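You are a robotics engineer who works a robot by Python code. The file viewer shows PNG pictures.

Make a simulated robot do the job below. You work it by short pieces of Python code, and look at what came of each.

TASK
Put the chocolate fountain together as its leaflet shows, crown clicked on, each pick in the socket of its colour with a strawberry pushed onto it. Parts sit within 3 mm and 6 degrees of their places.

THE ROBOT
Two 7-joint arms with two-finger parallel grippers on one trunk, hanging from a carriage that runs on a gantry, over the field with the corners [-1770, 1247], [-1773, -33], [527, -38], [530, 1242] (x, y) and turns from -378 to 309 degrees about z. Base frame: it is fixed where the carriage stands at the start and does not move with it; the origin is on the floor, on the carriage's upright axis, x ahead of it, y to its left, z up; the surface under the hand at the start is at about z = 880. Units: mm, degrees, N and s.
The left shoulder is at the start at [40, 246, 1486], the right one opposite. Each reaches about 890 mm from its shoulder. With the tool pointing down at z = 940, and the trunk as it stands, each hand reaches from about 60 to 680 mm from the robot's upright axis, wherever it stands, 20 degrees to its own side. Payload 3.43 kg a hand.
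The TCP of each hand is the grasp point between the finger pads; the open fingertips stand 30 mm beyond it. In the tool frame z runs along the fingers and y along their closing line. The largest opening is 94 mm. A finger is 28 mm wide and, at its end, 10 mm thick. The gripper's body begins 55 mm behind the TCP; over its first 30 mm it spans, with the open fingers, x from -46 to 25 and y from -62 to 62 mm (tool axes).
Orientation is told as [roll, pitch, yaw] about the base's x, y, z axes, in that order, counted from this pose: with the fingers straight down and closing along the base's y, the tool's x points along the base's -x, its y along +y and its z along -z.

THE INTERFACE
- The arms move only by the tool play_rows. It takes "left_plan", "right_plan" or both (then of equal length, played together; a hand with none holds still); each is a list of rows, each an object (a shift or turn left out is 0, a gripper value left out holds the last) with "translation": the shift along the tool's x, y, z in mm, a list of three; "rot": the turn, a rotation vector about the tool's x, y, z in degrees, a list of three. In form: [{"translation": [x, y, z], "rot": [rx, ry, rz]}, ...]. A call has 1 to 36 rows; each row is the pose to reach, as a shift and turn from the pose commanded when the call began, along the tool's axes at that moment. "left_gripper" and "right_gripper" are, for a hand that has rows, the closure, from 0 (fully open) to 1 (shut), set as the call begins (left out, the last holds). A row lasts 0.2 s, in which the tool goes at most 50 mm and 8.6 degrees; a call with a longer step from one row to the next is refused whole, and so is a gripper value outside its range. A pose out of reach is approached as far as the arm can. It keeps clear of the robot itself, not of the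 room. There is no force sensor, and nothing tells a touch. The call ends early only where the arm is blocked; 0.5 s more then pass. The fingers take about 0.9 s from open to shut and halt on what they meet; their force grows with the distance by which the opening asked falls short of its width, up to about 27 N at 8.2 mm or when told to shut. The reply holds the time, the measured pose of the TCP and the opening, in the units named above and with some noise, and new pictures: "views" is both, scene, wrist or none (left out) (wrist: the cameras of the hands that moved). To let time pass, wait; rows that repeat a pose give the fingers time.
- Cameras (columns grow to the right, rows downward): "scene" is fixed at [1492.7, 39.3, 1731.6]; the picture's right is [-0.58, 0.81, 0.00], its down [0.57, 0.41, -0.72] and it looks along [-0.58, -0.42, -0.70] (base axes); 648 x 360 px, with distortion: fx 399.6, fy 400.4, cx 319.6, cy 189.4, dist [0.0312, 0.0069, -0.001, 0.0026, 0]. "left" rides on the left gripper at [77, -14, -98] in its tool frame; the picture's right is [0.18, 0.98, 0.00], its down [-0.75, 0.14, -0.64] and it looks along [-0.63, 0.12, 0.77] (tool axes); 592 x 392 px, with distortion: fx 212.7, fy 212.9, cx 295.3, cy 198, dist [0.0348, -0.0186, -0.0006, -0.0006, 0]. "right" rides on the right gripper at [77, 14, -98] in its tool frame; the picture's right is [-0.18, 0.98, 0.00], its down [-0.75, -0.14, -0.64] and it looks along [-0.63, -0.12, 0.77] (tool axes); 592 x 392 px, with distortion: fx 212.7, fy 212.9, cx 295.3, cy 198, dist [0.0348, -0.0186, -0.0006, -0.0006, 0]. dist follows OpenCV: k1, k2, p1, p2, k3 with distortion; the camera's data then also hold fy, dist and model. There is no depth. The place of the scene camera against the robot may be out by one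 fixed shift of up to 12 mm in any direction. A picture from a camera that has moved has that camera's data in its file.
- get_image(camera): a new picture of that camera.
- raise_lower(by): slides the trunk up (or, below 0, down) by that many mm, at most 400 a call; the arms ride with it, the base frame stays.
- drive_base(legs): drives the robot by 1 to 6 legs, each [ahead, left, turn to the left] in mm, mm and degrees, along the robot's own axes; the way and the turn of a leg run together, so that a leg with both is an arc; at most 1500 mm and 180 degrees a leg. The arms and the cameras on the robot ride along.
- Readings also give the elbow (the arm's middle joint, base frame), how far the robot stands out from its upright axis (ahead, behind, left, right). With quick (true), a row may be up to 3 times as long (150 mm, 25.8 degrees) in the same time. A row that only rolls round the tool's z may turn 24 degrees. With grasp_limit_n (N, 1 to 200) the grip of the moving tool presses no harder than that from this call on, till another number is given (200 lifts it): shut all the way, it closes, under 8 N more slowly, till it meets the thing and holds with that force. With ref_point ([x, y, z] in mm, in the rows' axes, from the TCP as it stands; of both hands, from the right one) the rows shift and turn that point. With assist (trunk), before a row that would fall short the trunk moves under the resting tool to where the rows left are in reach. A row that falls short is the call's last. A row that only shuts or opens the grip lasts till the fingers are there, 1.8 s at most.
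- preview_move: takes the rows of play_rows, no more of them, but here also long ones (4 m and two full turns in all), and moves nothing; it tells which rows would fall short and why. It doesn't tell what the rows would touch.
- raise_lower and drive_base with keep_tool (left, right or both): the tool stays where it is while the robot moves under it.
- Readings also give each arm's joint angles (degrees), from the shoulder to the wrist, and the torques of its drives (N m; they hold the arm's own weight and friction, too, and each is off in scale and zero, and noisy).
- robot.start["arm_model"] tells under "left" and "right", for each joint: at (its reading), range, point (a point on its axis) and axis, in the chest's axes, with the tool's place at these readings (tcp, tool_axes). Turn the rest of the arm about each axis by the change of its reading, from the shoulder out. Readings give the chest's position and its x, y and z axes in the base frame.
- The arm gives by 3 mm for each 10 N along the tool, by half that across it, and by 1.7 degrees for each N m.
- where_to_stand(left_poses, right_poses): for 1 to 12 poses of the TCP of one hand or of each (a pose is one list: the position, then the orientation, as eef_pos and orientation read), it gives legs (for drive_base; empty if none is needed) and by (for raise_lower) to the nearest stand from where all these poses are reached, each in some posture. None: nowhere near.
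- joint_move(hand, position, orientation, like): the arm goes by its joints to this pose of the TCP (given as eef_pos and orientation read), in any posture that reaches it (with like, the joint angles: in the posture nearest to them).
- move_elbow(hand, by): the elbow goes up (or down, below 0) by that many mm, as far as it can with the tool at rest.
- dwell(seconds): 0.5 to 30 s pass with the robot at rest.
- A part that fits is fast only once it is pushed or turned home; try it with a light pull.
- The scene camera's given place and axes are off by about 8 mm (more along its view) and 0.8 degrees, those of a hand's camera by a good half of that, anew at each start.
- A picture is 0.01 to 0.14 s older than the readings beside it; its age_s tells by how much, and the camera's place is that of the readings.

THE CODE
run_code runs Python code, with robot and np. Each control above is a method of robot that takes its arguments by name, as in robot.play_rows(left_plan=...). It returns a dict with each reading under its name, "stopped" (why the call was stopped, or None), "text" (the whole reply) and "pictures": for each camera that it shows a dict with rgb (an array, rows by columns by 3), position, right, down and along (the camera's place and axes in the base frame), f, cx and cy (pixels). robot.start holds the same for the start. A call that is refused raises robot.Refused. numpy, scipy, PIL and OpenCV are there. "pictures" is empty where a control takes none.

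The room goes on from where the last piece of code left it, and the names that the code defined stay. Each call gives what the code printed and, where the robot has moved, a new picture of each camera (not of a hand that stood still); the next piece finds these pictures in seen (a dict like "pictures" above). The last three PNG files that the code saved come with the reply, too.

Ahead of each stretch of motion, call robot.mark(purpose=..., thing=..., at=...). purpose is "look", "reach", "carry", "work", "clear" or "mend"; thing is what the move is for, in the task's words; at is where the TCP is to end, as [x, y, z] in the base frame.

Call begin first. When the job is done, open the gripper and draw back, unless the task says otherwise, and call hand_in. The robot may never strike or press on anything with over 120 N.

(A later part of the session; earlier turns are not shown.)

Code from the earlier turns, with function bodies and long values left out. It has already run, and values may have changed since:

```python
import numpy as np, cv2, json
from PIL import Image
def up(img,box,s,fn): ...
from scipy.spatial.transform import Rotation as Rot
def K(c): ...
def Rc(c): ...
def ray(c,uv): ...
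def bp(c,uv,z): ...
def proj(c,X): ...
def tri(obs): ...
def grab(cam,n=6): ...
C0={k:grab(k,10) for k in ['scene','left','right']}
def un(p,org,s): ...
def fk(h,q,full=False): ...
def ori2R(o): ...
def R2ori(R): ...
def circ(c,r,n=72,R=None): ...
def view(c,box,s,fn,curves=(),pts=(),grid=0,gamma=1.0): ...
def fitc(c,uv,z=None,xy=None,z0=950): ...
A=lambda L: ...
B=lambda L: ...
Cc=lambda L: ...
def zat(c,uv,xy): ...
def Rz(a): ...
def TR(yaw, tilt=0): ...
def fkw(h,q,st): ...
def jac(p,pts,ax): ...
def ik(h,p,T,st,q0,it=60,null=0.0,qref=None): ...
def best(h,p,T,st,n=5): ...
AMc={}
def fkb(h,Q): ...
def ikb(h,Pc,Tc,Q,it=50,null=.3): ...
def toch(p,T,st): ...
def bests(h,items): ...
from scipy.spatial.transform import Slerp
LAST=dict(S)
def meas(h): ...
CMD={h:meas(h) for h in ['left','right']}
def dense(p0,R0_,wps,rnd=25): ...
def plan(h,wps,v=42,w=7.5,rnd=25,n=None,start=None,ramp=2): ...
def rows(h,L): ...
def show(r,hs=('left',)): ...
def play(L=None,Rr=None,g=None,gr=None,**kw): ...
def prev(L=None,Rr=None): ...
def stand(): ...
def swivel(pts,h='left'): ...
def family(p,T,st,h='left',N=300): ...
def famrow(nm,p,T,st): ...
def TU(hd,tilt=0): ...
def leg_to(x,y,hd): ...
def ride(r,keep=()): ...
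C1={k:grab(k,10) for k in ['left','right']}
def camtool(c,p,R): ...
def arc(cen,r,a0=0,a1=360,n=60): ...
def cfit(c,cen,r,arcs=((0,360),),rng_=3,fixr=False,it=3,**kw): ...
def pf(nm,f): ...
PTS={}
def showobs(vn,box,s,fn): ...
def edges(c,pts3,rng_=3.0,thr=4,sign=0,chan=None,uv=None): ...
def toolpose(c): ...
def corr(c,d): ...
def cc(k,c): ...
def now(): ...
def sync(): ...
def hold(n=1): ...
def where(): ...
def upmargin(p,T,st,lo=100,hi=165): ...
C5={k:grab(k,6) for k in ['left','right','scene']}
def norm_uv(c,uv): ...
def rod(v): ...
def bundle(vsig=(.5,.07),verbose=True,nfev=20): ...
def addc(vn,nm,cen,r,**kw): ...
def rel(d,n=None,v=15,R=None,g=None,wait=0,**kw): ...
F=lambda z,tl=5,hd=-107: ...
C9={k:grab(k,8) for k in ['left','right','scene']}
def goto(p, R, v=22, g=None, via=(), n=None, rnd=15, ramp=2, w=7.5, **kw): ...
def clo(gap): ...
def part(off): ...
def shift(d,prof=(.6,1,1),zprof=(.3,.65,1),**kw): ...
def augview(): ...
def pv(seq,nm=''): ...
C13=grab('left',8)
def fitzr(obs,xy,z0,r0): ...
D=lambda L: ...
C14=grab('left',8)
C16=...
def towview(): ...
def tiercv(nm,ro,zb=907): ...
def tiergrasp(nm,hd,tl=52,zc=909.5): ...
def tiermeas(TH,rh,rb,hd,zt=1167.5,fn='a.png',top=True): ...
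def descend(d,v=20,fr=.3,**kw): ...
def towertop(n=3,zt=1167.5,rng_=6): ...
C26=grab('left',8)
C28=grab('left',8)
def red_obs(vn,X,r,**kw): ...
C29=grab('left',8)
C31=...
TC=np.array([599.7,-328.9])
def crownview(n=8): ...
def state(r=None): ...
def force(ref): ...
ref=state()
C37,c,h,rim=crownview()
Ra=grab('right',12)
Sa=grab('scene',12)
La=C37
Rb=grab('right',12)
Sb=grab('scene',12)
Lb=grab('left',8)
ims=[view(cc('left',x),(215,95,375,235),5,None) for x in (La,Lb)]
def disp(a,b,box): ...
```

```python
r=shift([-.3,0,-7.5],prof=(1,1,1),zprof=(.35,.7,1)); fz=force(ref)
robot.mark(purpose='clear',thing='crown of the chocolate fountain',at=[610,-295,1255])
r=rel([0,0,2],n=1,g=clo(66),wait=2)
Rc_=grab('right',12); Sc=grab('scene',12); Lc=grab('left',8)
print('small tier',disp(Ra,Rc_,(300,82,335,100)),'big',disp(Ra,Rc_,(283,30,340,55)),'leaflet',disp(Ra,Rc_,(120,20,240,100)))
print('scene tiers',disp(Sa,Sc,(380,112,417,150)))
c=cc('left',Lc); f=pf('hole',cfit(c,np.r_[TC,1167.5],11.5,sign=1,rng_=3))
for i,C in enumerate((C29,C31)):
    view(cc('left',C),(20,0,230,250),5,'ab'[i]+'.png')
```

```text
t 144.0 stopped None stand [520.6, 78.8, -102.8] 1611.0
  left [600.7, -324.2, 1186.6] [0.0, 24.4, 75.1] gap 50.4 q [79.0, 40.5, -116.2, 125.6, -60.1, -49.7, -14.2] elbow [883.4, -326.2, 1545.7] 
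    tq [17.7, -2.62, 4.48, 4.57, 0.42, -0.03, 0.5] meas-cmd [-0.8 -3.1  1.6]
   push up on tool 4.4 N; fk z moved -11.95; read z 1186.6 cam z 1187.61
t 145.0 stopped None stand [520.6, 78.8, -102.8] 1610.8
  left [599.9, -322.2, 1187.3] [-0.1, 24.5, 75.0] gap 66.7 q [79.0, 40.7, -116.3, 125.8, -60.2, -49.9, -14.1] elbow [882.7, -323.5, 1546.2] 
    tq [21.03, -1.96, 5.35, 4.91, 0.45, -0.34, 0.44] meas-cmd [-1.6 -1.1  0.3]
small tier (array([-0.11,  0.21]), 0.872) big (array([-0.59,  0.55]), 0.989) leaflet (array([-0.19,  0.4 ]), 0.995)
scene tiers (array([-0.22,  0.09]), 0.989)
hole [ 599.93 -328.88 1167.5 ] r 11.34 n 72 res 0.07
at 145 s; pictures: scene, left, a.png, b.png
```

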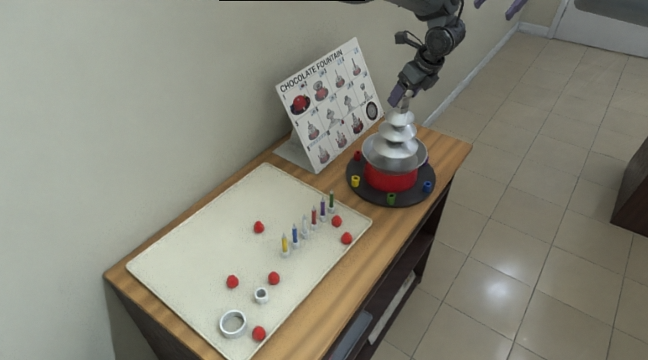

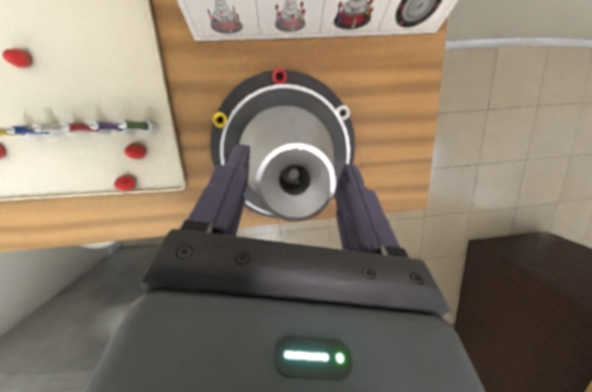

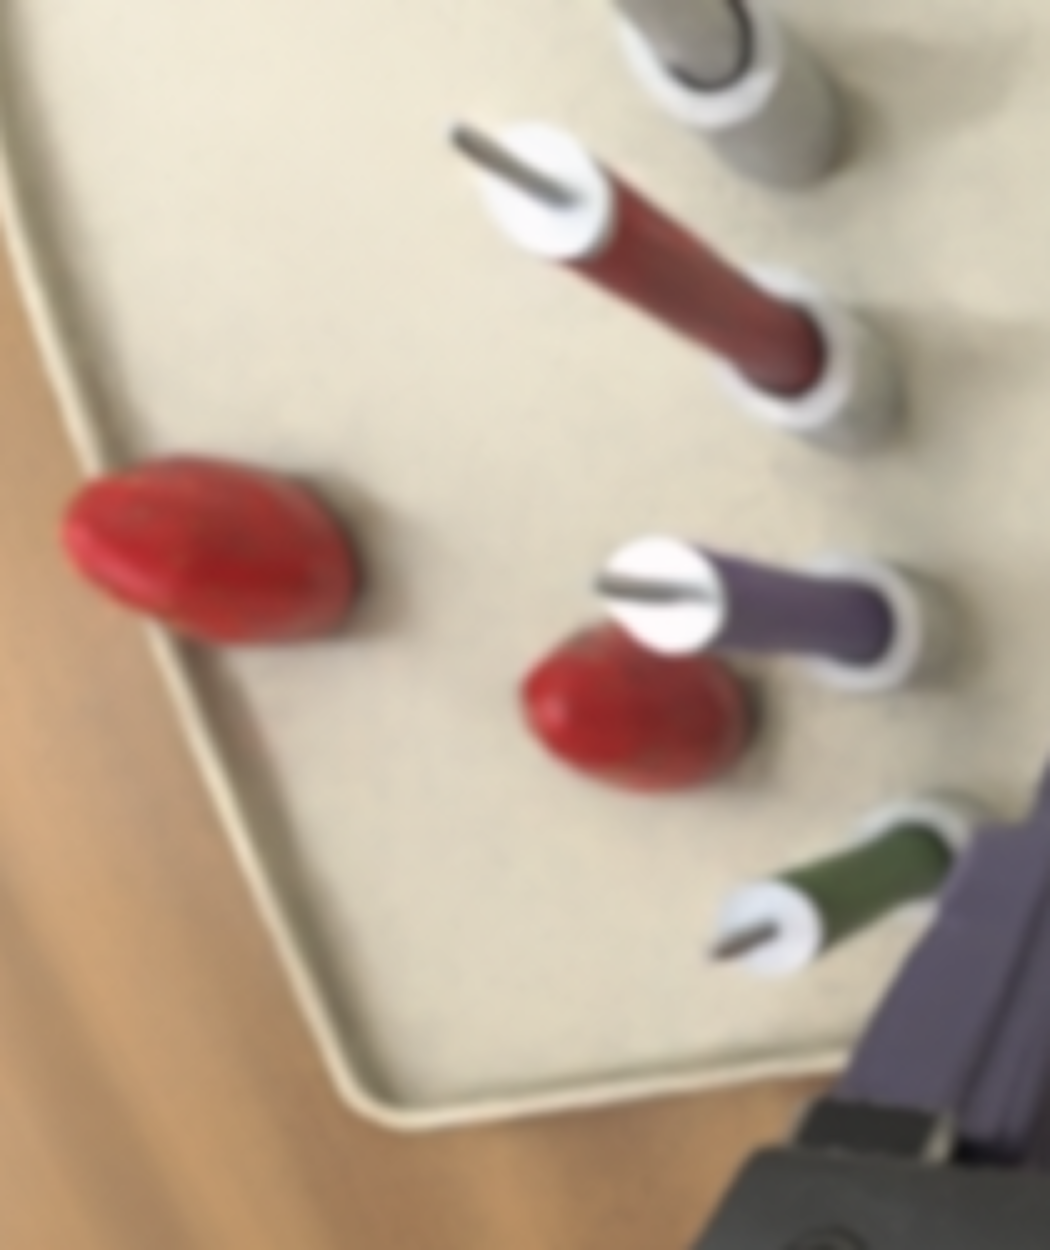

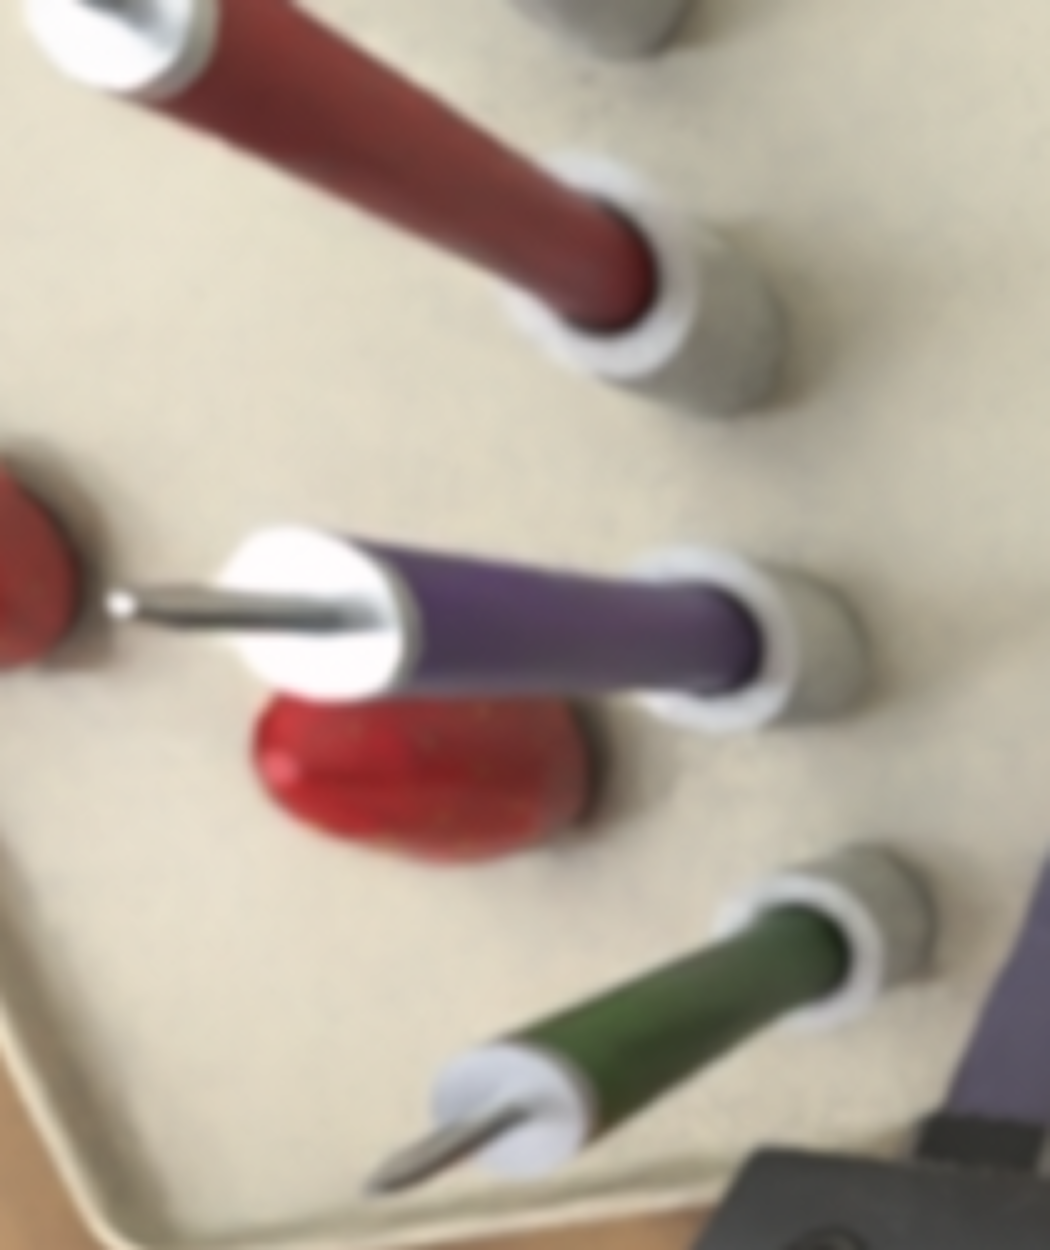

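```python
c29,c31=cc('left',C29),cc('left',C31); U5=lambda p:un(p,(20,0),5); scc=cc('scene',C0['scene'])
for nm,o in dict(Ptip=[(c29,U5((600,583))),(c31,U5((120,604))),(scc,Cc([(748,240)])[0])],Pcap=[(c29,U5((663,596))),(c31,U5((312,614))),(scc,Cc([(747,280)])[0])],Gtip=[(c29,U5((712,957))),(c31,U5((368,1190)))],Gcap=[(c29,U5((772,928))),(c31,U5((510,1108))),(scc,Cc([(844,188)])[0])],Rcap=[(c29,U5((548,192))),(c31,U5((118,15))),(scc,Cc([(647,373)])[0])]).items():
    X,e=tri(o); print(nm,X.round(1),e)
def redblobs(c,minA=25):
    im=c['rgb'].astype(float); m=((im[...,0]>1.9*im[...,1])&(im[...,0]>1.9*im[...,2])&(im[...,0]>70)).astype(np.uint8)
    n,lab,st,cen=cv2.connectedComponentsWithStats(m); return [(cen[i],st[i,4]) for i in range(1,n) if st[i,4]>=minA]
ST0=[(872,-348),(906,-293),(1012,-508),(1113,-370),(1239,-306),(1177,-445)]
cams=[scc]+[cc('left',C) for C in (C1['left'],C9['left'],C13,C16['left'],C26,C28,C14)]
STR=[]
for s in ST0:
    obs=[]
    for c in cams:
        uv=proj(c,(s[0],s[1],899)); bl=redblobs(c)
        if not bl: continue
        b=min(bl,key=lambda b:np.linalg.norm(b[0]-uv))
        if np.linalg.norm(b[0]-uv)<5: obs.append((c,b[0]))
    X,e=tri(obs); STR.append(X); print('straw',X.round(1),len(obs),np.abs(e).max())
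SOCK={k:PTS[k].copy() for k in ('yellow','red','white','purple','blue','green')}
DISCS=[(97.5,987),(68.3,1007.5),(45,1022),(55.4,1057.6),(42.2,1103),(19,1140),(26,1180)]
FP=np.vstack([circ((599.5,-328.6,z),r,40) for r,z in DISCS])
def segd(a,b,P):
    t=np.clip((P-a)@(b-a)/((b-a)@(b-a)),0,1); return np.linalg.norm(P-a-t[:,None]*(b-a),axis=1).min()
def armclear(q,st):
    p,T,pts,ax=fkw('left',q,st); return min(segd(pts[3],pts[4],FP)-42,segd(pts[4],pts[5],FP)-45,segd(pts[5],p-110*T[:,2],FP)-42)
def clrrow(nm,p,T,st):
    Q,sw,m=family(p,T,st,N=200); cl=np.array([armclear(q,st) for q in Q]); s=''
    for b in (0,30,60,90,120,150):
        k=np.where((np.abs(sw-b)<12)&(m>2))[0]
        if len(k): i=k[np.argmin(np.abs(sw[k]-b))]; s+=' | m%2d c%4d q7%5d'%(m[i],cl[i],Q[i,6])
        else: s+=' |        .        '
    print('%-7s'%nm,s)
HD={k:np.degrees(np.arctan2(v[1]+328.6,v[0]-598.6)) for k,v in SOCK.items()}; print(HD)
for st in [(520.6,78.8,-102.8,1530),(480,0,-100,1590)]:
    print(st)
    for k,v in SOCK.items(): clrrow(k,(v[0],v[1],972),TU(HD[k],0),st)
    clrrow('pickY',(1037,-400,965),TU(-60),st); clrrow('s1239',(1240,-307,918),TU(-40),st); clrrow('s1177',(1178,-446,918),TU(-40),st);clrrow('s1012',(1012,-510,918),TU(-60),st)
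```

```text
Ptip [ 874.9 -395.5  973.7] [array([-1.1,  0.5]), array([0.6, 1.5]), array([-0.3,  0.1])]
Pcap [ 874.9 -395.1  960. ] [array([ 0.4, -0. ]), array([-1.3,  1.3]), array([-0.2,  0.1])]
Gtip [ 835.1 -393.4  973.5] [array([-0.1, -0.1]), array([0.2, 0.2])]
Gcap [ 835.1 -393.9  960. ] [array([-0.3,  0.4]), array([-0.6,  1.8]), array([-0.3,  0.2])]
Rcap [ 914.2 -397.   959.5] [array([0.6, 1.8]), array([-1.7, -1.6]), array([-0.2,  0.1])]
straw [ 868.  -352.5  897.1] 4 0.3
straw [ 903.1 -296.   896.9] 4 0.3
straw [1011.5 -514.1  896.9] 7 0.7
straw [1113.6 -374.2  894.7] 6 2.8
straw [1239.5 -308.8  895.6] 6 1.9
straw [1177.4 -450.1  896.6] 5 1.0
{'yellow': np.float64(-31.333403197598834), 'red': np.float64(-91.88341510244648), 'white': np.float64(-151.38430064107015), 'purple': np.float64(148.97219027524514), 'blue': np.float64(89.33148702846742), 'green': np.float64(28.9687756755439)}
(520.6, 78.8, -102.8, 1530)
yellow   | m22 c  29 q7 -121 |        .         | m 3 c  29 q7   -5 | m15 c  29 q7    8 | m28 c  29 q7   26 | m 3 c  29 q7   39
red      | m21 c -22 q7 -157 | m13 c  30 q7  -89 | m 9 c  30 q7  -67 | m15 c  30 q7  -50 | m28 c  30 q7  -34 | m 2 c  30 q7  -12
white    | m18 c -10 q7  154 | m11 c -26 q7 -132 | m 8 c  15 q7 -109 | m15 c  32 q7  -94 | m28 c  32 q7  -77 | m 4 c  32 q7  -58
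purple   | m23 c  13 q7  140 |        .         | m 3 c   3 q7 -143 | m16 c  31 q7 -130 | m21 c  31 q7 -116 |        .        
blue     | m27 c  30 q7   35 |        .         | m 4 c   6 q7  154 | m22 c  18 q7  169 | m 5 c  30 q7 -172 |        .        
green    | m22 c  28 q7  -52 |        .         | m 3 c  28 q7   66 | m18 c  28 q7   78 | m22 c  28 q7   95 |        .        
pickY    | m29 c 241 q7  172 | m18 c 314 q7 -117 | m12 c 314 q7  -97 | m17 c 314 q7  -78 | m29 c 314 q7  -60 | m14 c 314 q7  -35
s1239    |        .         |        .         |        .         |        .         |        .         |        .        
s1177    |        .         |        .         |        .         |        .         |        .         |        .        
s1012    | m16 c 248 q7 -172 |        .         | m10 c 260 q7 -163 | m 8 c 263 q7 -162 | m 7 c 264 q7 -162 |        .        
(480, 0, -100, 1590)
yellow   | m23 c  29 q7 -109 | m23 c  29 q7  -48 | m19 c  29 q7  -20 | m28 c  29 q7    0 | m33 c  29 q7   17 | m 2 c  29 q7   34
red      | m23 c -28 q7 -160 | m25 c  30 q7  -96 | m19 c  30 q7  -71 | m25 c  30 q7  -51 | m27 c  30 q7  -31 | m 5 c  30 q7  -16
white    | m22 c -12 q7  153 | m25 c -14 q7 -138 | m19 c  27 q7 -110 | m25 c  32 q7  -92 | m22 c  32 q7  -73 |        .        
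purple   | m33 c  31 q7  111 | m21 c -15 q7 -172 | m20 c   3 q7 -151 | m29 c  31 q7 -130 | m 5 c  31 q7 -110 |        .        
blue     | m35 c  30 q7   43 | m37 c  30 q7  101 | m34 c  25 q7  132 | m29 c  13 q7  159 |        .         |        .        
green    | m19 c  28 q7  -55 | m36 c  28 q7    6 | m31 c  28 q7   37 | m37 c  28 q7   60 | m25 c  28 q7   81 |        .        
pickY    | m33 c 200 q7  160 | m36 c 282 q7 -140 | m24 c 314 q7 -112 | m25 c 314 q7  -95 | m34 c 314 q7  -72 | m35 c 314 q7  -45
s1239    |        .         |        .         |        .         |        .         |        .         |        .        
s1177    |        .         |        .         |        .         |        .         |        .         |        .        
s1012    |        .         |        .         |        .         |        .         |        .         |        .
at 145 s; pictures: none, as the robot has not moved
```

```python
from scipy.spatial import cKDTree
r5=cc('right',C5['right'])
LA,e1=tri([(scc,(276.0,85.5)),(cc('right',C1['right']),(160+(1260-335)/7,(1365-80)/7))]); LB,e2=tri([(scc,(355.6,37.0)),(cc('right',C1['right']),(160+(1260-1190)/7,(1365-65)/7))]); print(LA,e1,LB,e2)
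lb0=bp(scc,(316.5,173.8),882); lb1=bp(scc,(384.3,113),882); print(lb0,lb1)
u,v=np.meshgrid(np.linspace(0,1,45),np.linspace(0,1,32)); u=u.ravel()[:,None]; v=v.ravel()[:,None]
LEAF=(lb0*(1-u)+lb1*u)*(1-v)+(LA*(1-u)+LB*u)*v
PICK={k:np.array([835.0+39.9*i,-394.0-1.55*i]) for i,k in enumerate(['green','purple','red','white','blue','yellow'])}
ONTRAY=set(PICK); PLACED={}; STRON=set(range(6))
def cyl(xy,r,z0,z1,n=10): return np.vstack([circ((xy[0],xy[1],z),r,n) for z in np.arange(z0,z1+.1,6)])
def env(skip=()):
    E={'fountain':np.vstack([circ((599.5,-328.6,z),r,int(r*1.2)+8) for r,z in DISCS+[(86,972),(75,955),(80,920),(57,1015),(38,1070),(30,1115),(22,1160)]]),'leaflet':LEAF}
    for k in ONTRAY: E['pick '+k]=np.vstack([cyl(PICK[k],6,900,960),cyl(PICK[k],1.5,962,974,4)])
    for k,s in PLACED.items(): E['set '+k]=np.vstack([cyl(SOCK[k],6,917,965),cyl(SOCK[k],1.5,968,982,4)]+([cyl(SOCK[k],15,968,1000)] if s>1 else []))
    for i in STRON: E['straw%d'%i]=np.vstack([cyl(STR[i],15,886,904),cyl(STR[i],7,910,920)])
    p,R=meas('right'); E['right hand']=handpts(94)@R.T*1+p
    return {k:v for k,v in E.items() if k not in skip}
def boxp(x0,x1,y0,y1,z0,z1,s=8):
    g=np.stack(np.meshgrid(*[np.linspace(a,b,max(2,int(abs(b-a)/s)+1)) for a,b in((x0,x1),(y0,y1),(z0,z1))]),-1).reshape(-1,3)
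    return g[(np.isin(g[:,0],[x0,x1]))|(np.isin(g[:,1],[y0,y1]))|(np.isin(g[:,2],[z0,z1]))]
def handpts(gap,held=None):
    g=gap/2; P=[boxp(-14,14,g,g+10,5,30,5),boxp(-14,14,-g-10,-g,5,30,5),boxp(-14,14,g,g+17,-55,5),boxp(-14,14,-g-17,-g,-55,5),boxp(-25,25,-62,62,-115,-55),boxp(-46,-25,-30,30,-115,-62),boxp(76,122,-38,8,-138,-88),boxp(25,80,-20,0,-140,-120),boxp(-38,38,-38,38,-150,-115)]
    if held: P.append(cyl((0,0),held[0],30,held[1]))
    return np.vstack(P)
def simarm(L,q=None,st=None):
    q=np.array(LAST['left_joint angles'] if q is None else q,float); st=stand() if st is None else st; rg=AMc['left'][7]; out=[]
    for p,T in L:
        a,b=toch(p,T,st)
        for it in range(12):
            pp,TT,pts,ax=fkb('left',q[None]); e=np.r_[a-pp[0],Rot.from_matrix(b@TT[0].T).as_rotvec()*200]
            if np.linalg.norm(e)<.1: break
            J=jac(pp[0],pts[0],ax[0]); free=np.ones(7)
            for k in range(3):
                Jf=J*free; dq=np.degrees(Jf.T@np.linalg.solve(Jf@Jf.T+np.eye(6),e)); bad=((q+dq>rg[:,1])&(q>=rg[:,1]-.01))|((q+dq<rg[:,0])&(q<=rg[:,0]+.01))
                if not bad.any(): break
                free[bad]=0
            q=np.clip(q+np.clip(dq,-10,10),rg[:,0],rg[:,1])
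        out.append(q.copy())
    return np.array(out)
def check(L,gap,held=None,skip=(),q=None,st=None):
    H=handpts(gap,held); Ld=list(L)
    for (p0_,R0a),(p1_,R1a) in zip([CMD['left']]+L[:-1],L):
        if q is None or p0_ is not CMD['left'][0]: Ld.append(((p0_+p1_)/2,Slerp([0,1],Rot.from_matrix([R0a,R1a]))(.5).as_matrix()))
    Pw=np.vstack([H@R.T+p for p,R in Ld]); out={}
    for k,E in env(skip).items():
        d=cKDTree(E).query(Pw,distance_upper_bound=60)[0].min()
        if d<60: out[k]=round(float(d))
    Q=simarm(L,q,st); s_=stand() if st is None else st; ac=min(armclear(x,s_) for x in Q)
    print('  clear',out,'arm %.0f'%ac,'q end',Q[-1].round(),'swivel %.0f'%swivel(fkb('left',Q[-1:])[2])[0]); return min(list(out.values())+[60]),ac,Q
p0,Q=now(); pk=PICK['blue']
L=plan('left',[(p0-Q[:,2]*65,Q),((800,-350,1230),TU(-55,10)),((pk[0],pk[1],1178),TU(-2))],rnd=45); prev(L); _=check(L,66,skip=())
```

```text
[ 726.10367703 -666.41775192 1145.4589142 ] [array([-0., -0.]), array([ 0., -0.])] [ 309.10869604 -656.90532266 1144.50779201] [array([-0. , -0.8]), array([ 0.5, -1.4])]
[ 728.10404671 -520.94649474  882.        ] [ 298.48652873 -513.62252376  882.        ]
18 rows: every row is in reach
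  clear {'fountain': 7} arm 82 q end [  83.   82. -113.   90.  -60.   -1.   19.] swivel 123
at 145 s; pictures: scene
```

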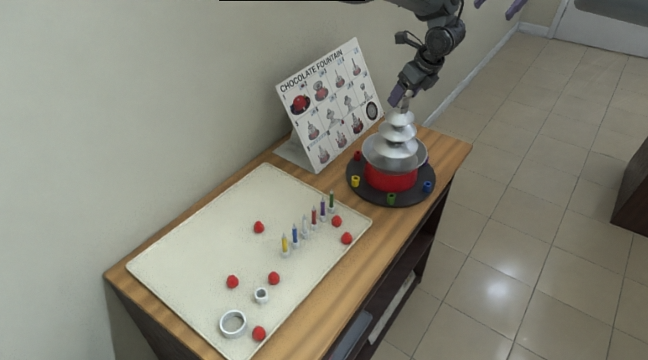

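```python
robot.mark(purpose='reach',thing='blue pick',at=[995,-400,964])
r=goto((pk[0],pk[1],1178),TU(-2),via=[(p0-Q[:,2]*65,Q),((800,-350,1230),TU(-55,10))],v=42,rnd=45)
C38={k:grab(k,8) for k in ('right','scene')}
if r is not None and r['stopped'] is None:
    r=robot.raise_lower(by=-160); ride(r); sync(); where()
    C39=grab('left',8); c=cc('left',C39)
    view(c,(220,30,370,235),6,'a.png',[circ(np.r_[v,960],6,24) for v in PICK.values()])
    im=view(cc('right',C38['right']),(265,15,365,150),9,None); Image.fromarray(im[::-1,::-1].copy()).save('b.png')
```

```text
t 149.1 stopped None stand [520.6, 78.8, -102.8] 1611.0
  left [994.4, -400.3, 1175.9] [-0.1, 0.1, 177.7] gap 66.7 q [85.2, 82.0, -116.4, 90.3, -58.9, -0.8, 19.2] elbow [1057.6, -163.9, 1591.4] 
    tq [14.79, -0.55, 6.08, 0.49, 0.29, -0.1, 0.46] meas-cmd [ 0.  -1.1 -2.1]
  tool [ 994.34 -399.36 1175.34] [  0.04  -0.03 177.69] err [-0.26  0.84 -2.66] ang [-0.04  0.03 -0.31]
t 151.6 stopped None stand [520.6, 78.8, -102.8] 1447.0
  left [993.5, -401.9, 1017.8] [0.0, 0.2, 177.6] gap 66.7 q [89.4, 82.1, -120.4, 90.8, -59.0, -0.6, 19.4] elbow [1058.0, -165.3, 1431.1] 
    tq [14.18, -2.55, 5.96, 0.54, 0.44, 0.04, 0.47] meas-cmd [0. 0. 0.]
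  tool [ 995.27 -400.48 1016.03] [  0.06   0.06 177.6 ] vs cmd [0. 0. 0.]
at 152 s; pictures: scene, right, left, a.png, b.png
```

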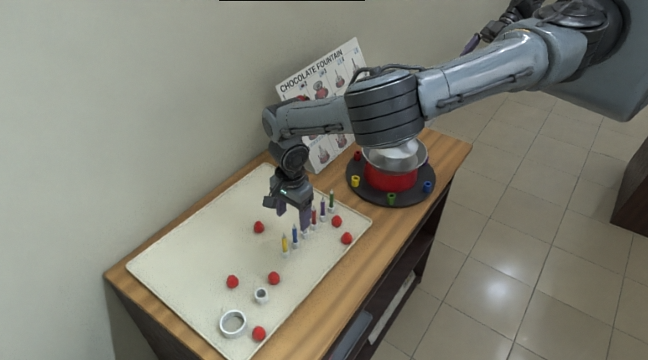

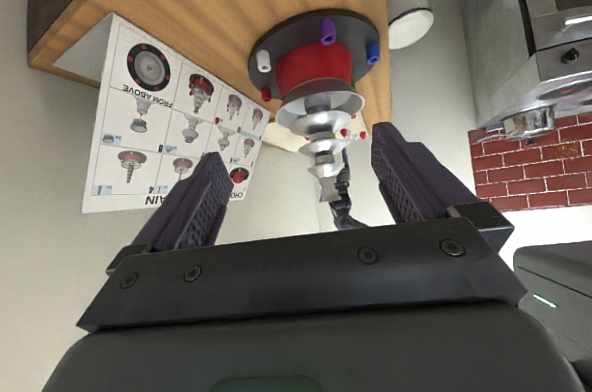

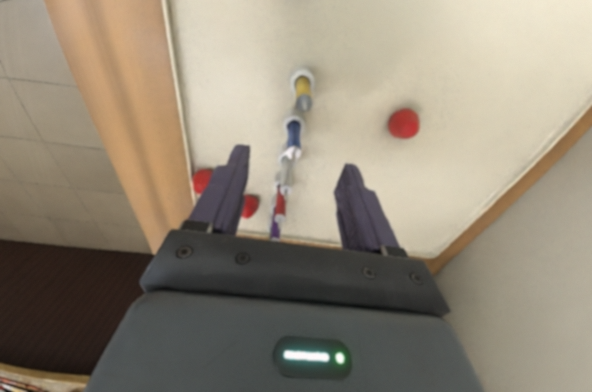

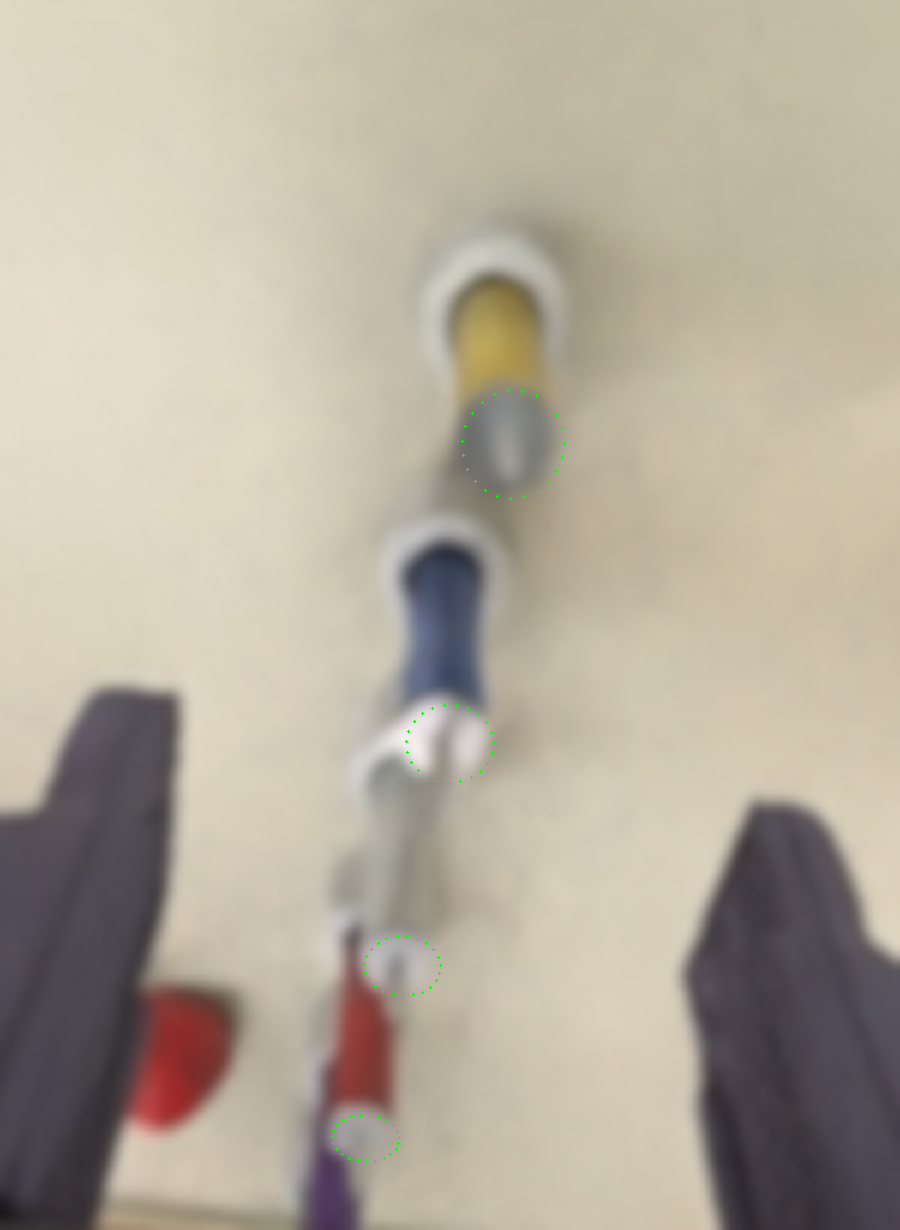

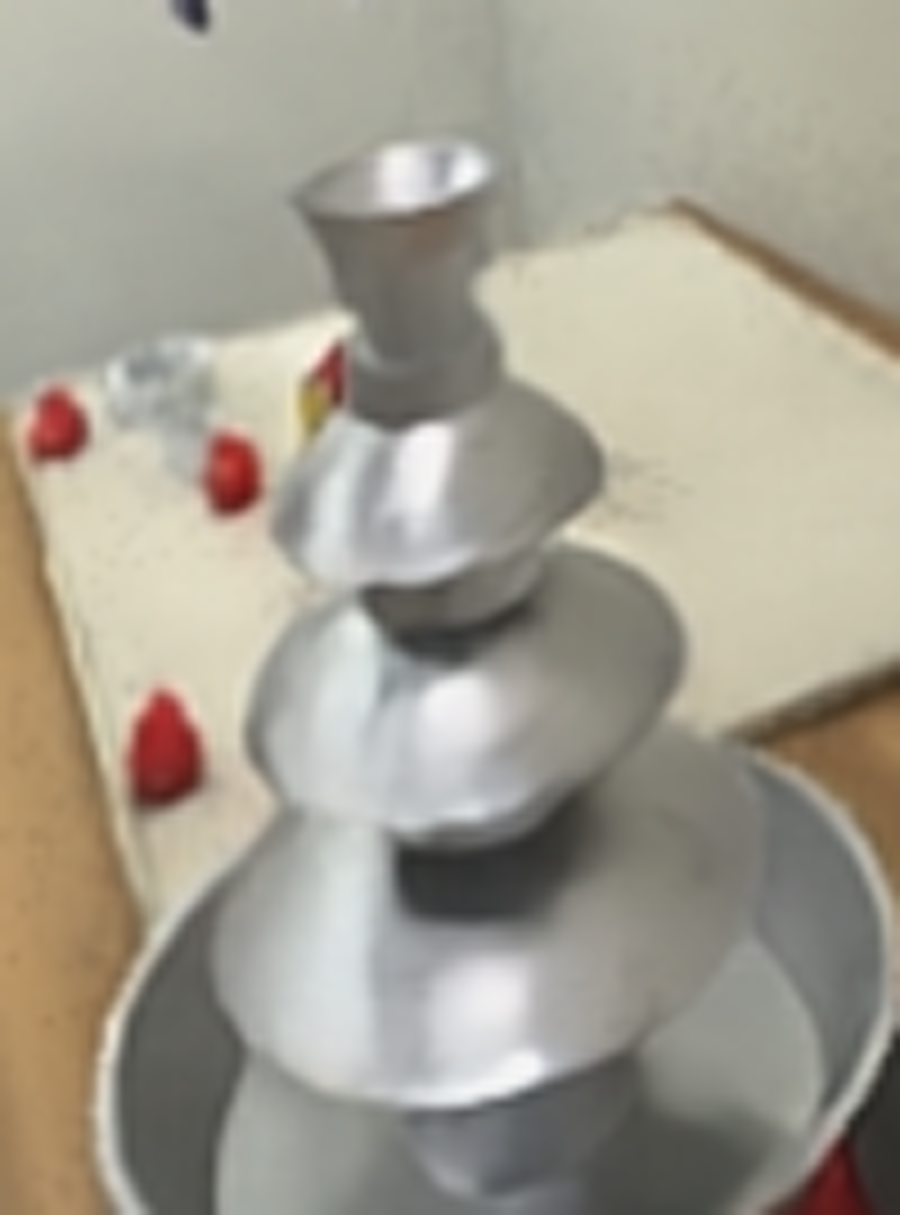

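```python
def sock_pose(k,hd=None,z=1010,tl=0): 
    return (np.r_[SOCK[k][:2],z],TU(HD[k] if hd is None else hd,tl))
for hd in (55,65,75):
    W=[((pk[0],pk[1],964),TU(-2)),((pk[0],pk[1],1075),TU(-2)),((830,-230,1075),TU(25)),((640,-190,1030),TU(hd)),sock_pose('blue',hd,1010),sock_pose('blue',hd,970)]
    L=plan('left',W,rnd=30); print(hd,len(L)); prev(L); _=check(L,12,(6,81),skip=('pick blue',))
```

```text
55 18
18 rows: every row is in reach
  clear {'fountain': 3, 'pick red': 54, 'pick yellow': 20, 'pick white': 21} arm 29 q end [  74.   31. -119.  123.  -64.  -31.  156.] swivel 108
65 18
18 rows: every row is in reach
  clear {'fountain': 5, 'pick red': 54, 'pick yellow': 21, 'pick white': 21} arm 29 q end [  74.   31. -119.  123.  -64.  -31.  166.] swivel 108
75 19
19 rows: left hand would fall short: row 16, 17 (row 16: joint 5, 7 at its end (1 is at the shoulder); short by 11.0 mm and 3.0 degrees; another posture of the arm reaches the last pose; with assist the robot looks for a place from which the rows are in reach)
  clear {'fountain': 9, 'pick red': 54, 'pick yellow': 21, 'pick white': 21} arm 19 q end [ 53.  37. -94. 121. -82. -39. 170.] swivel 86
at 152 s; pictures: scene
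```

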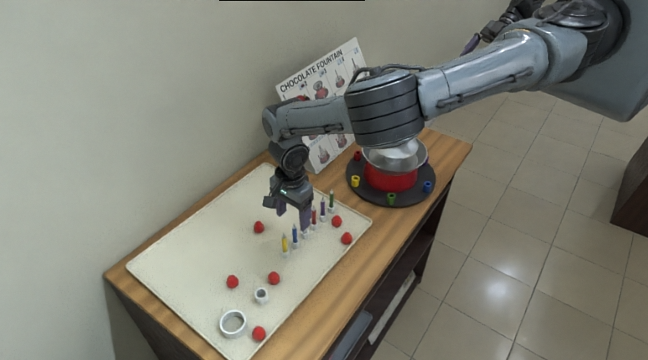

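```python
pk=PICK['green']
W=[((pk[0],pk[1],1012),TU(-2)),((pk[0],pk[1],964),TU(-2)),((pk[0],pk[1],1018),TU(-2)),sock_pose('green',None,1018),sock_pose('green',None,970)]
L=plan('left',W,rnd=15); r=prev(L); _=check(L[:5],30,skip=('pick green',)); _=check(L,30,(6,81),skip=('pick green',))
if 'every row' in r['text']:
    robot.mark(purpose='reach',thing='green pick',at=[835,-394,964])
    r=goto((pk[0],pk[1],966),TU(-2),via=[((pk[0],pk[1],1014),TU(-2))],g=clo(32),v=36,rnd=20)
    C40=grab('left',8); c=cc('left',C40)
    view(c,(240,110,350,235),9,'a.png',[circ(np.r_[pk,960],6,24),circ(np.r_[pk,903],10,24)])
```

```text
13 rows: every row is in reach
  clear {'pick blue': 18, 'pick red': 17, 'pick purple': 16, 'pick yellow': 36, 'pick white': 18, 'straw0': 57} arm 150 q end [  86.   67. -119.  103.  -58.   -9.   45.] swivel 121
  clear {'fountain': 11, 'pick blue': 1, 'pick red': 1, 'pick purple': 1, 'pick yellow': 34, 'pick white': 1, 'straw0': 32} arm 28 q end [  74.   54. -117.  121.  -59.  -27.  103.] swivel 115
t 153.7 stopped None stand [520.6, 78.8, -102.8] 1446.6
  left [833.8, -393.8, 966.3] [0.0, 0.2, 178.2] gap 32.5 q [80.3, 65.5, -118.6, 99.7, -53.7, -10.0, 43.5] elbow [1005.9, -242.7, 1405.1] 
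    tq [20.09, -0.38, 5.26, 2.67, 0.51, -0.04, 0.35] meas-cmd [-1.2  0.2  0.3]
  tool [ 833.02 -394.08  965.81] [  0.01   0.14 178.1 ] err [-1.98 -0.08 -0.19] ang [-0.02 -0.14  0.1 ]
at 154 s; pictures: scene, left, a.png
```

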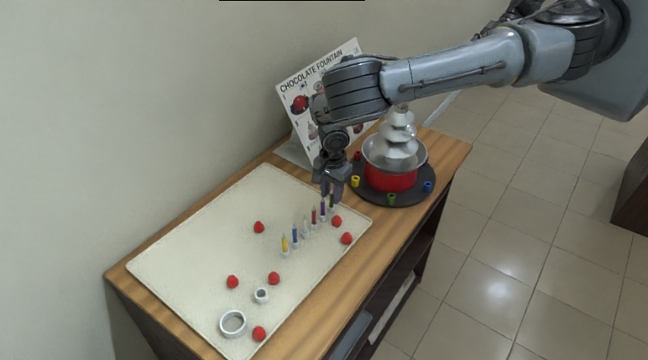

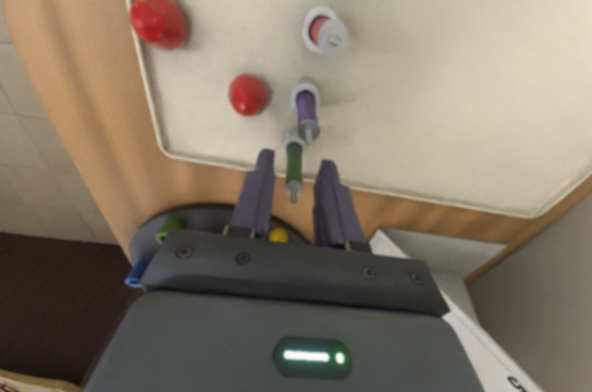

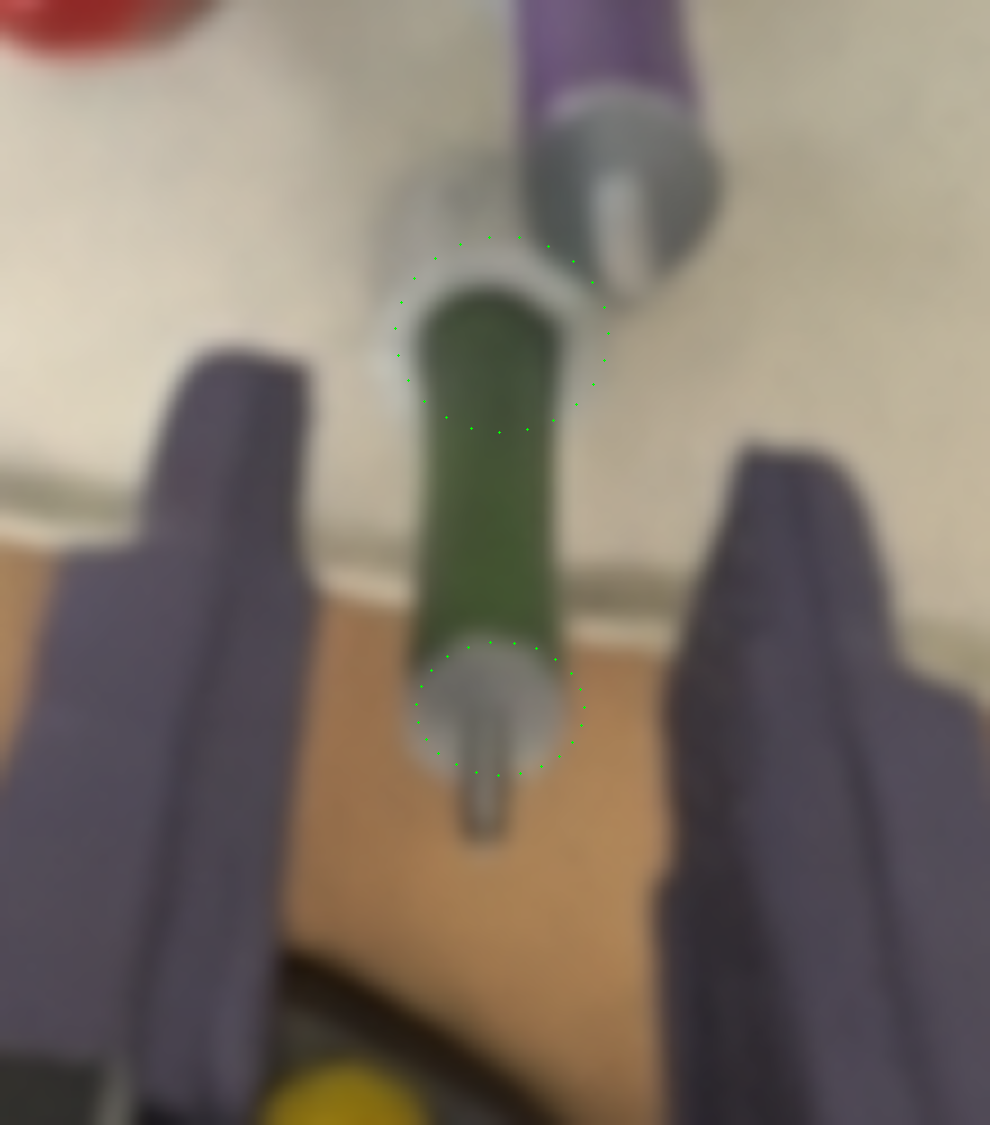

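```python
r=play(hold(),g=1.0); p,R=where(); C41=grab('left',6); gap=LAST['left_finger_gap']
PZ=p[2]; PCAP=R.T@(np.r_[pk,960]-p); PCAP[1]=0; print(PCAP)
if 8<gap<14:
    robot.mark(purpose='carry',thing='green pick',at=[705,-270,972])
    p0,Q=now(); Rp=TU(HD['green']); t=np.r_[SOCK['green'][:2],1012]-Rp@[PCAP[0],0,0]
    r=goto(t,Rp,via=[(p0+[0,0,58],Q),((t[0],t[1],1024),Rp)],v=32,rnd=20)
    C42={k:grab(k,8) for k in ('left','right')}; c=cc('left',C42['left']); p,R=toolpose(C42['left']); cap=p+R@PCAP
    cv=[circ(cap,6,24),circ(cap-[0,0,77],6,24),circ(SOCK['green'],11.5,36),circ(SOCK['green'],6.5,24)]
    im=view(c,(260,95,330,215),10,None,cv); im2=view(c,(260,95,330,215),10,None); Image.fromarray(np.hstack([im,im2])).save('a.png')
```

```text
t 154.4 stopped None stand [520.6, 78.8, -102.8] 1446.6
  left [834.7, -394.8, 966.8] [-0.1, 0.2, 178.2] gap 10.9 q [80.4, 65.4, -118.6, 99.7, -53.8, -9.9, 43.6] elbow [1006.0, -242.1, 1404.3] 
    tq [19.37, -0.24, 5.93, 1.83, 0.59, -0.19, 0.44] meas-cmd [-0.3 -0.8  0.8]
  tool [ 833.35 -393.68  966.5 ] [ -0.09   0.21 178.23] vs cmd [-1.65  0.32  0.5 ]
[1.63277644 0.         6.50807055]
t 156.8 stopped None stand [520.6, 78.8, -102.8] 1452.3
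  left [705.7, -271.2, 1010.4] [0.1, -0.1, -151.3] gap 10.9 q [77.6, 57.1, -114.5, 126.3, -64.4, -25.6, 106.7] elbow [963.0, -273.8, 1398.5] 
    tq [17.73, -0.19, 4.55, 4.71, 0.43, 0.0, 0.41] meas-cmd [ 0.1 -0.6 -1.1]
  tool [ 705.02 -271.66 1010.81] [   0.22   -0.11 -151.35] err [ 1.04 -1.39 -1.19] ang [-0.25 -0.01 -0.32]
at 157 s; pictures: scene, left, a.png
```

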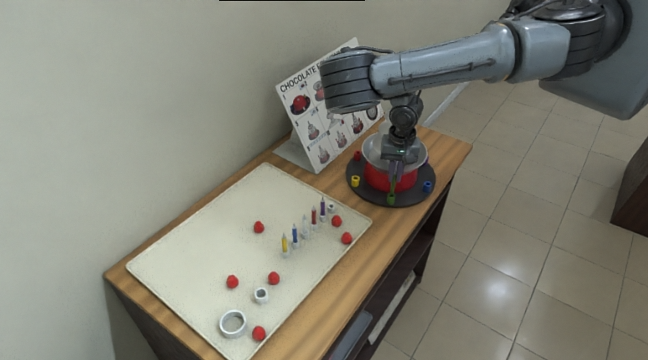

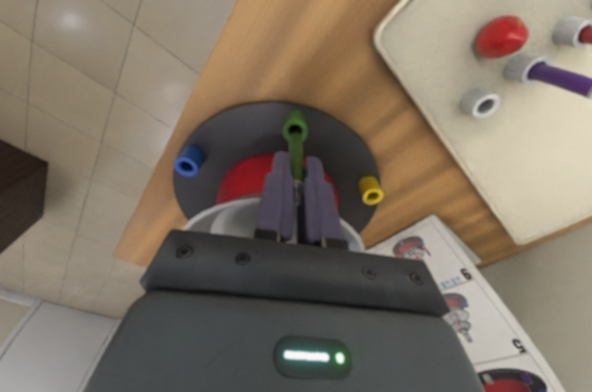

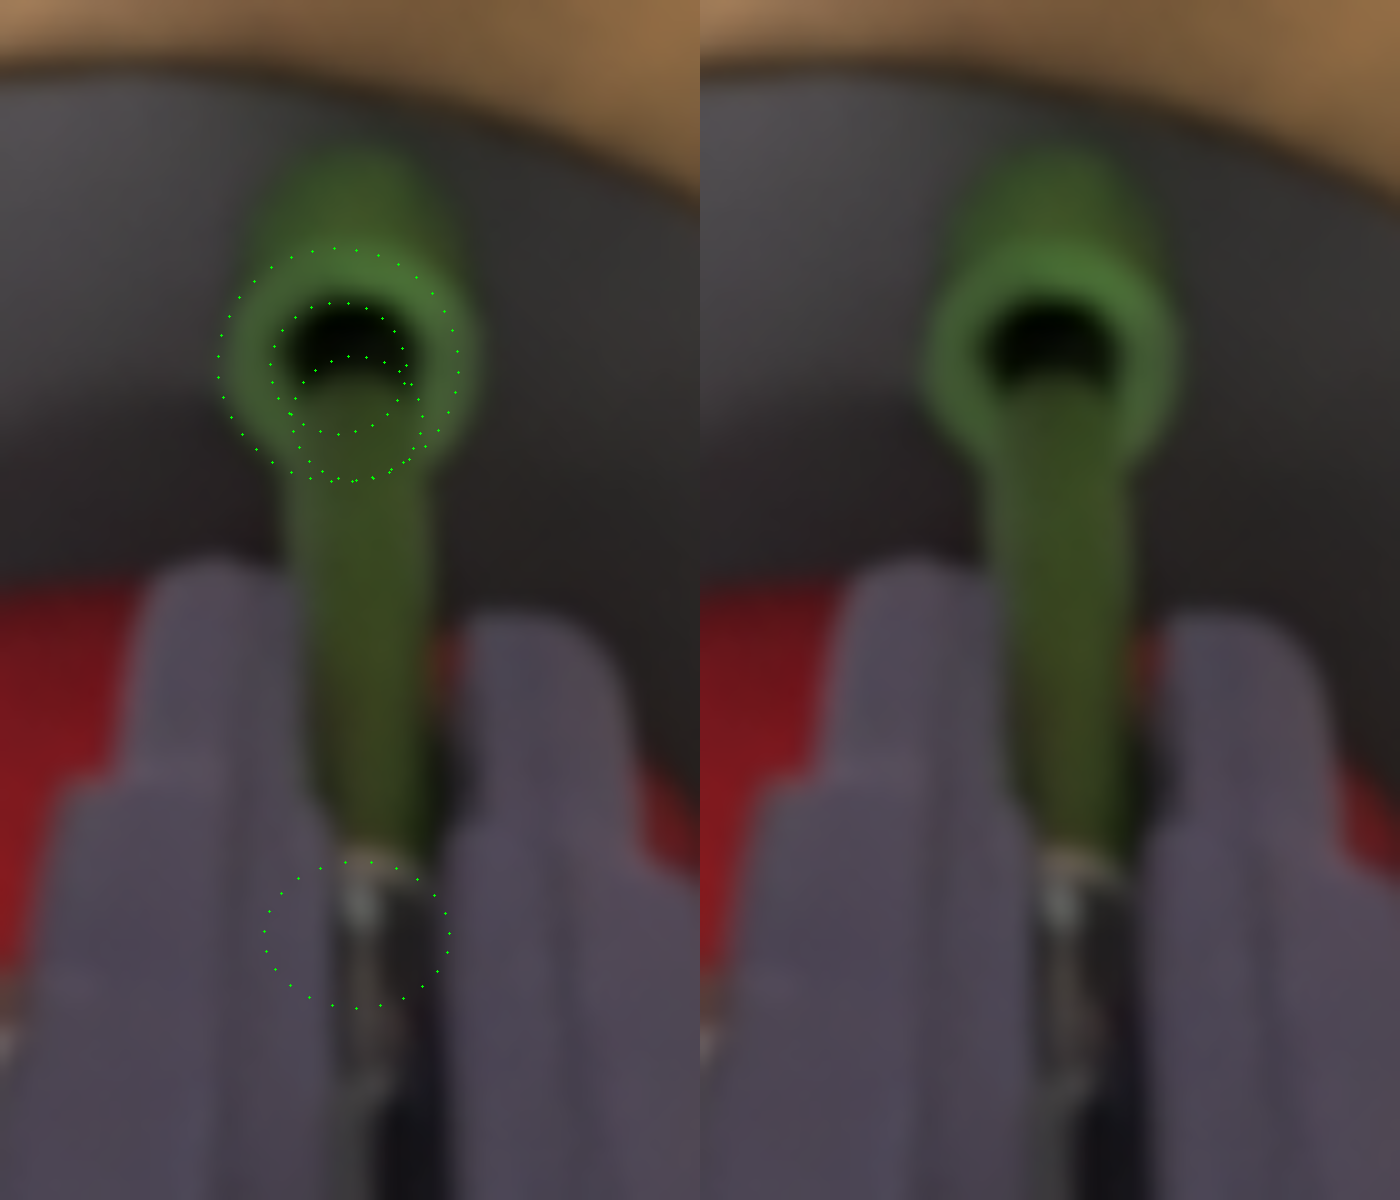

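```python
def logc(c):
    c2=dict(c); c2['rgb']=(255*np.sqrt(c['rgb']/255.)).clip(0,255); return c2   # undo the squaring: edges in display values
def sockfit(c,k,hd,X=None,verbose=True):
    X=SOCK[k] if X is None else X
    f=cfit(c,X,6.6,sign=1,rng_=3,thr=.7,arcs=((hd-95,hd+95),),fixr=False)
    g=cfit(c,f[0],12,rng_=2,thr=.7,arcs=((hd+55,hd+115),(hd-115,hd-55)),fixr=True)
    if verbose: pf('sock in',f); pf('sock out',g)
    return f,g
hd=HD['green']; f,g=sockfit(c,'green',hd)
for dz in (77,74):
    b=cap-[0,0,dz]; fb=pf('foot',cfit(c,b,6,sign=-1,rng_=2.5,thr=.5,arcs=((hd-45,hd+45),),fixr=True)); print(R.T@(fb[0]-p))
c41=cc('left',C41); p1,R1=toolpose(C41)
fh=pf('holder',cfit(c41,np.r_[pk,903],6.5,sign=1,rng_=2.5,arcs=((-80,80),))); print(R1.T@(fh[0]-p1))
c40=cc('left',C40); p0_,R0_=toolpose(C40)
fh0=pf('holder0',cfit(c40,np.r_[pk,903],6.5,sign=1,rng_=2.5,arcs=((-80,80),))); print(R0_.T@(fh0[0]-p0_))
fc0=pf('cap0',cfit(c40,np.r_[pk,960],6,rng_=2.5,thr=1)); print(R0_.T@(fc0[0]-p0_))
im=view(c,(275,110,315,150),20,None,[circ(f[0],f[1],36),circ(g[0],12,36),circ(fb[0],6,36)],gamma=.6); 
im2=view(c41,(275,125,315,165),20,None,[circ(fh[0],fh[1],36)]); Image.fromarray(np.hstack([im,im2])).save('a.png')
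view(cc('scene',grab('scene',10)),(375,165,410,210),22,'b.png',[circ(cap-[0,0,77],6,24),circ(SOCK['green'],12,36)])
```

```text
sock in [ 706.59 -270.02  916.56] r 7.17 n 38 res 0.10
sock out [ 706.27 -270.42  916.56] r 12.00 n 24 res 0.11
foot [ 704.54 -272.06  927.29] r 6.00 n 17 res 0.10
[-0.45149796 -0.20245046 83.51204882]
foot [ 705.52 -271.19  930.29] r 6.00 n 16 res 0.11
[ 0.82159705 -0.48927973 80.50843111]
holder [ 833.4  -392.86  903.  ] r 7.61 n 32 res 0.08
[-0.20247085 -0.72242492 63.50347508]
holder0 [ 832.93 -392.98  903.  ] r 7.33 n 32 res 0.02
[-0.27986068 -1.11553021 62.80936769]
cap0 [ 834.63 -393.01  960.  ] r 6.36 n 60 res 0.34
[ 1.5639064  -1.12485207  5.81383062]
at 157 s; pictures: a.png, b.png
```

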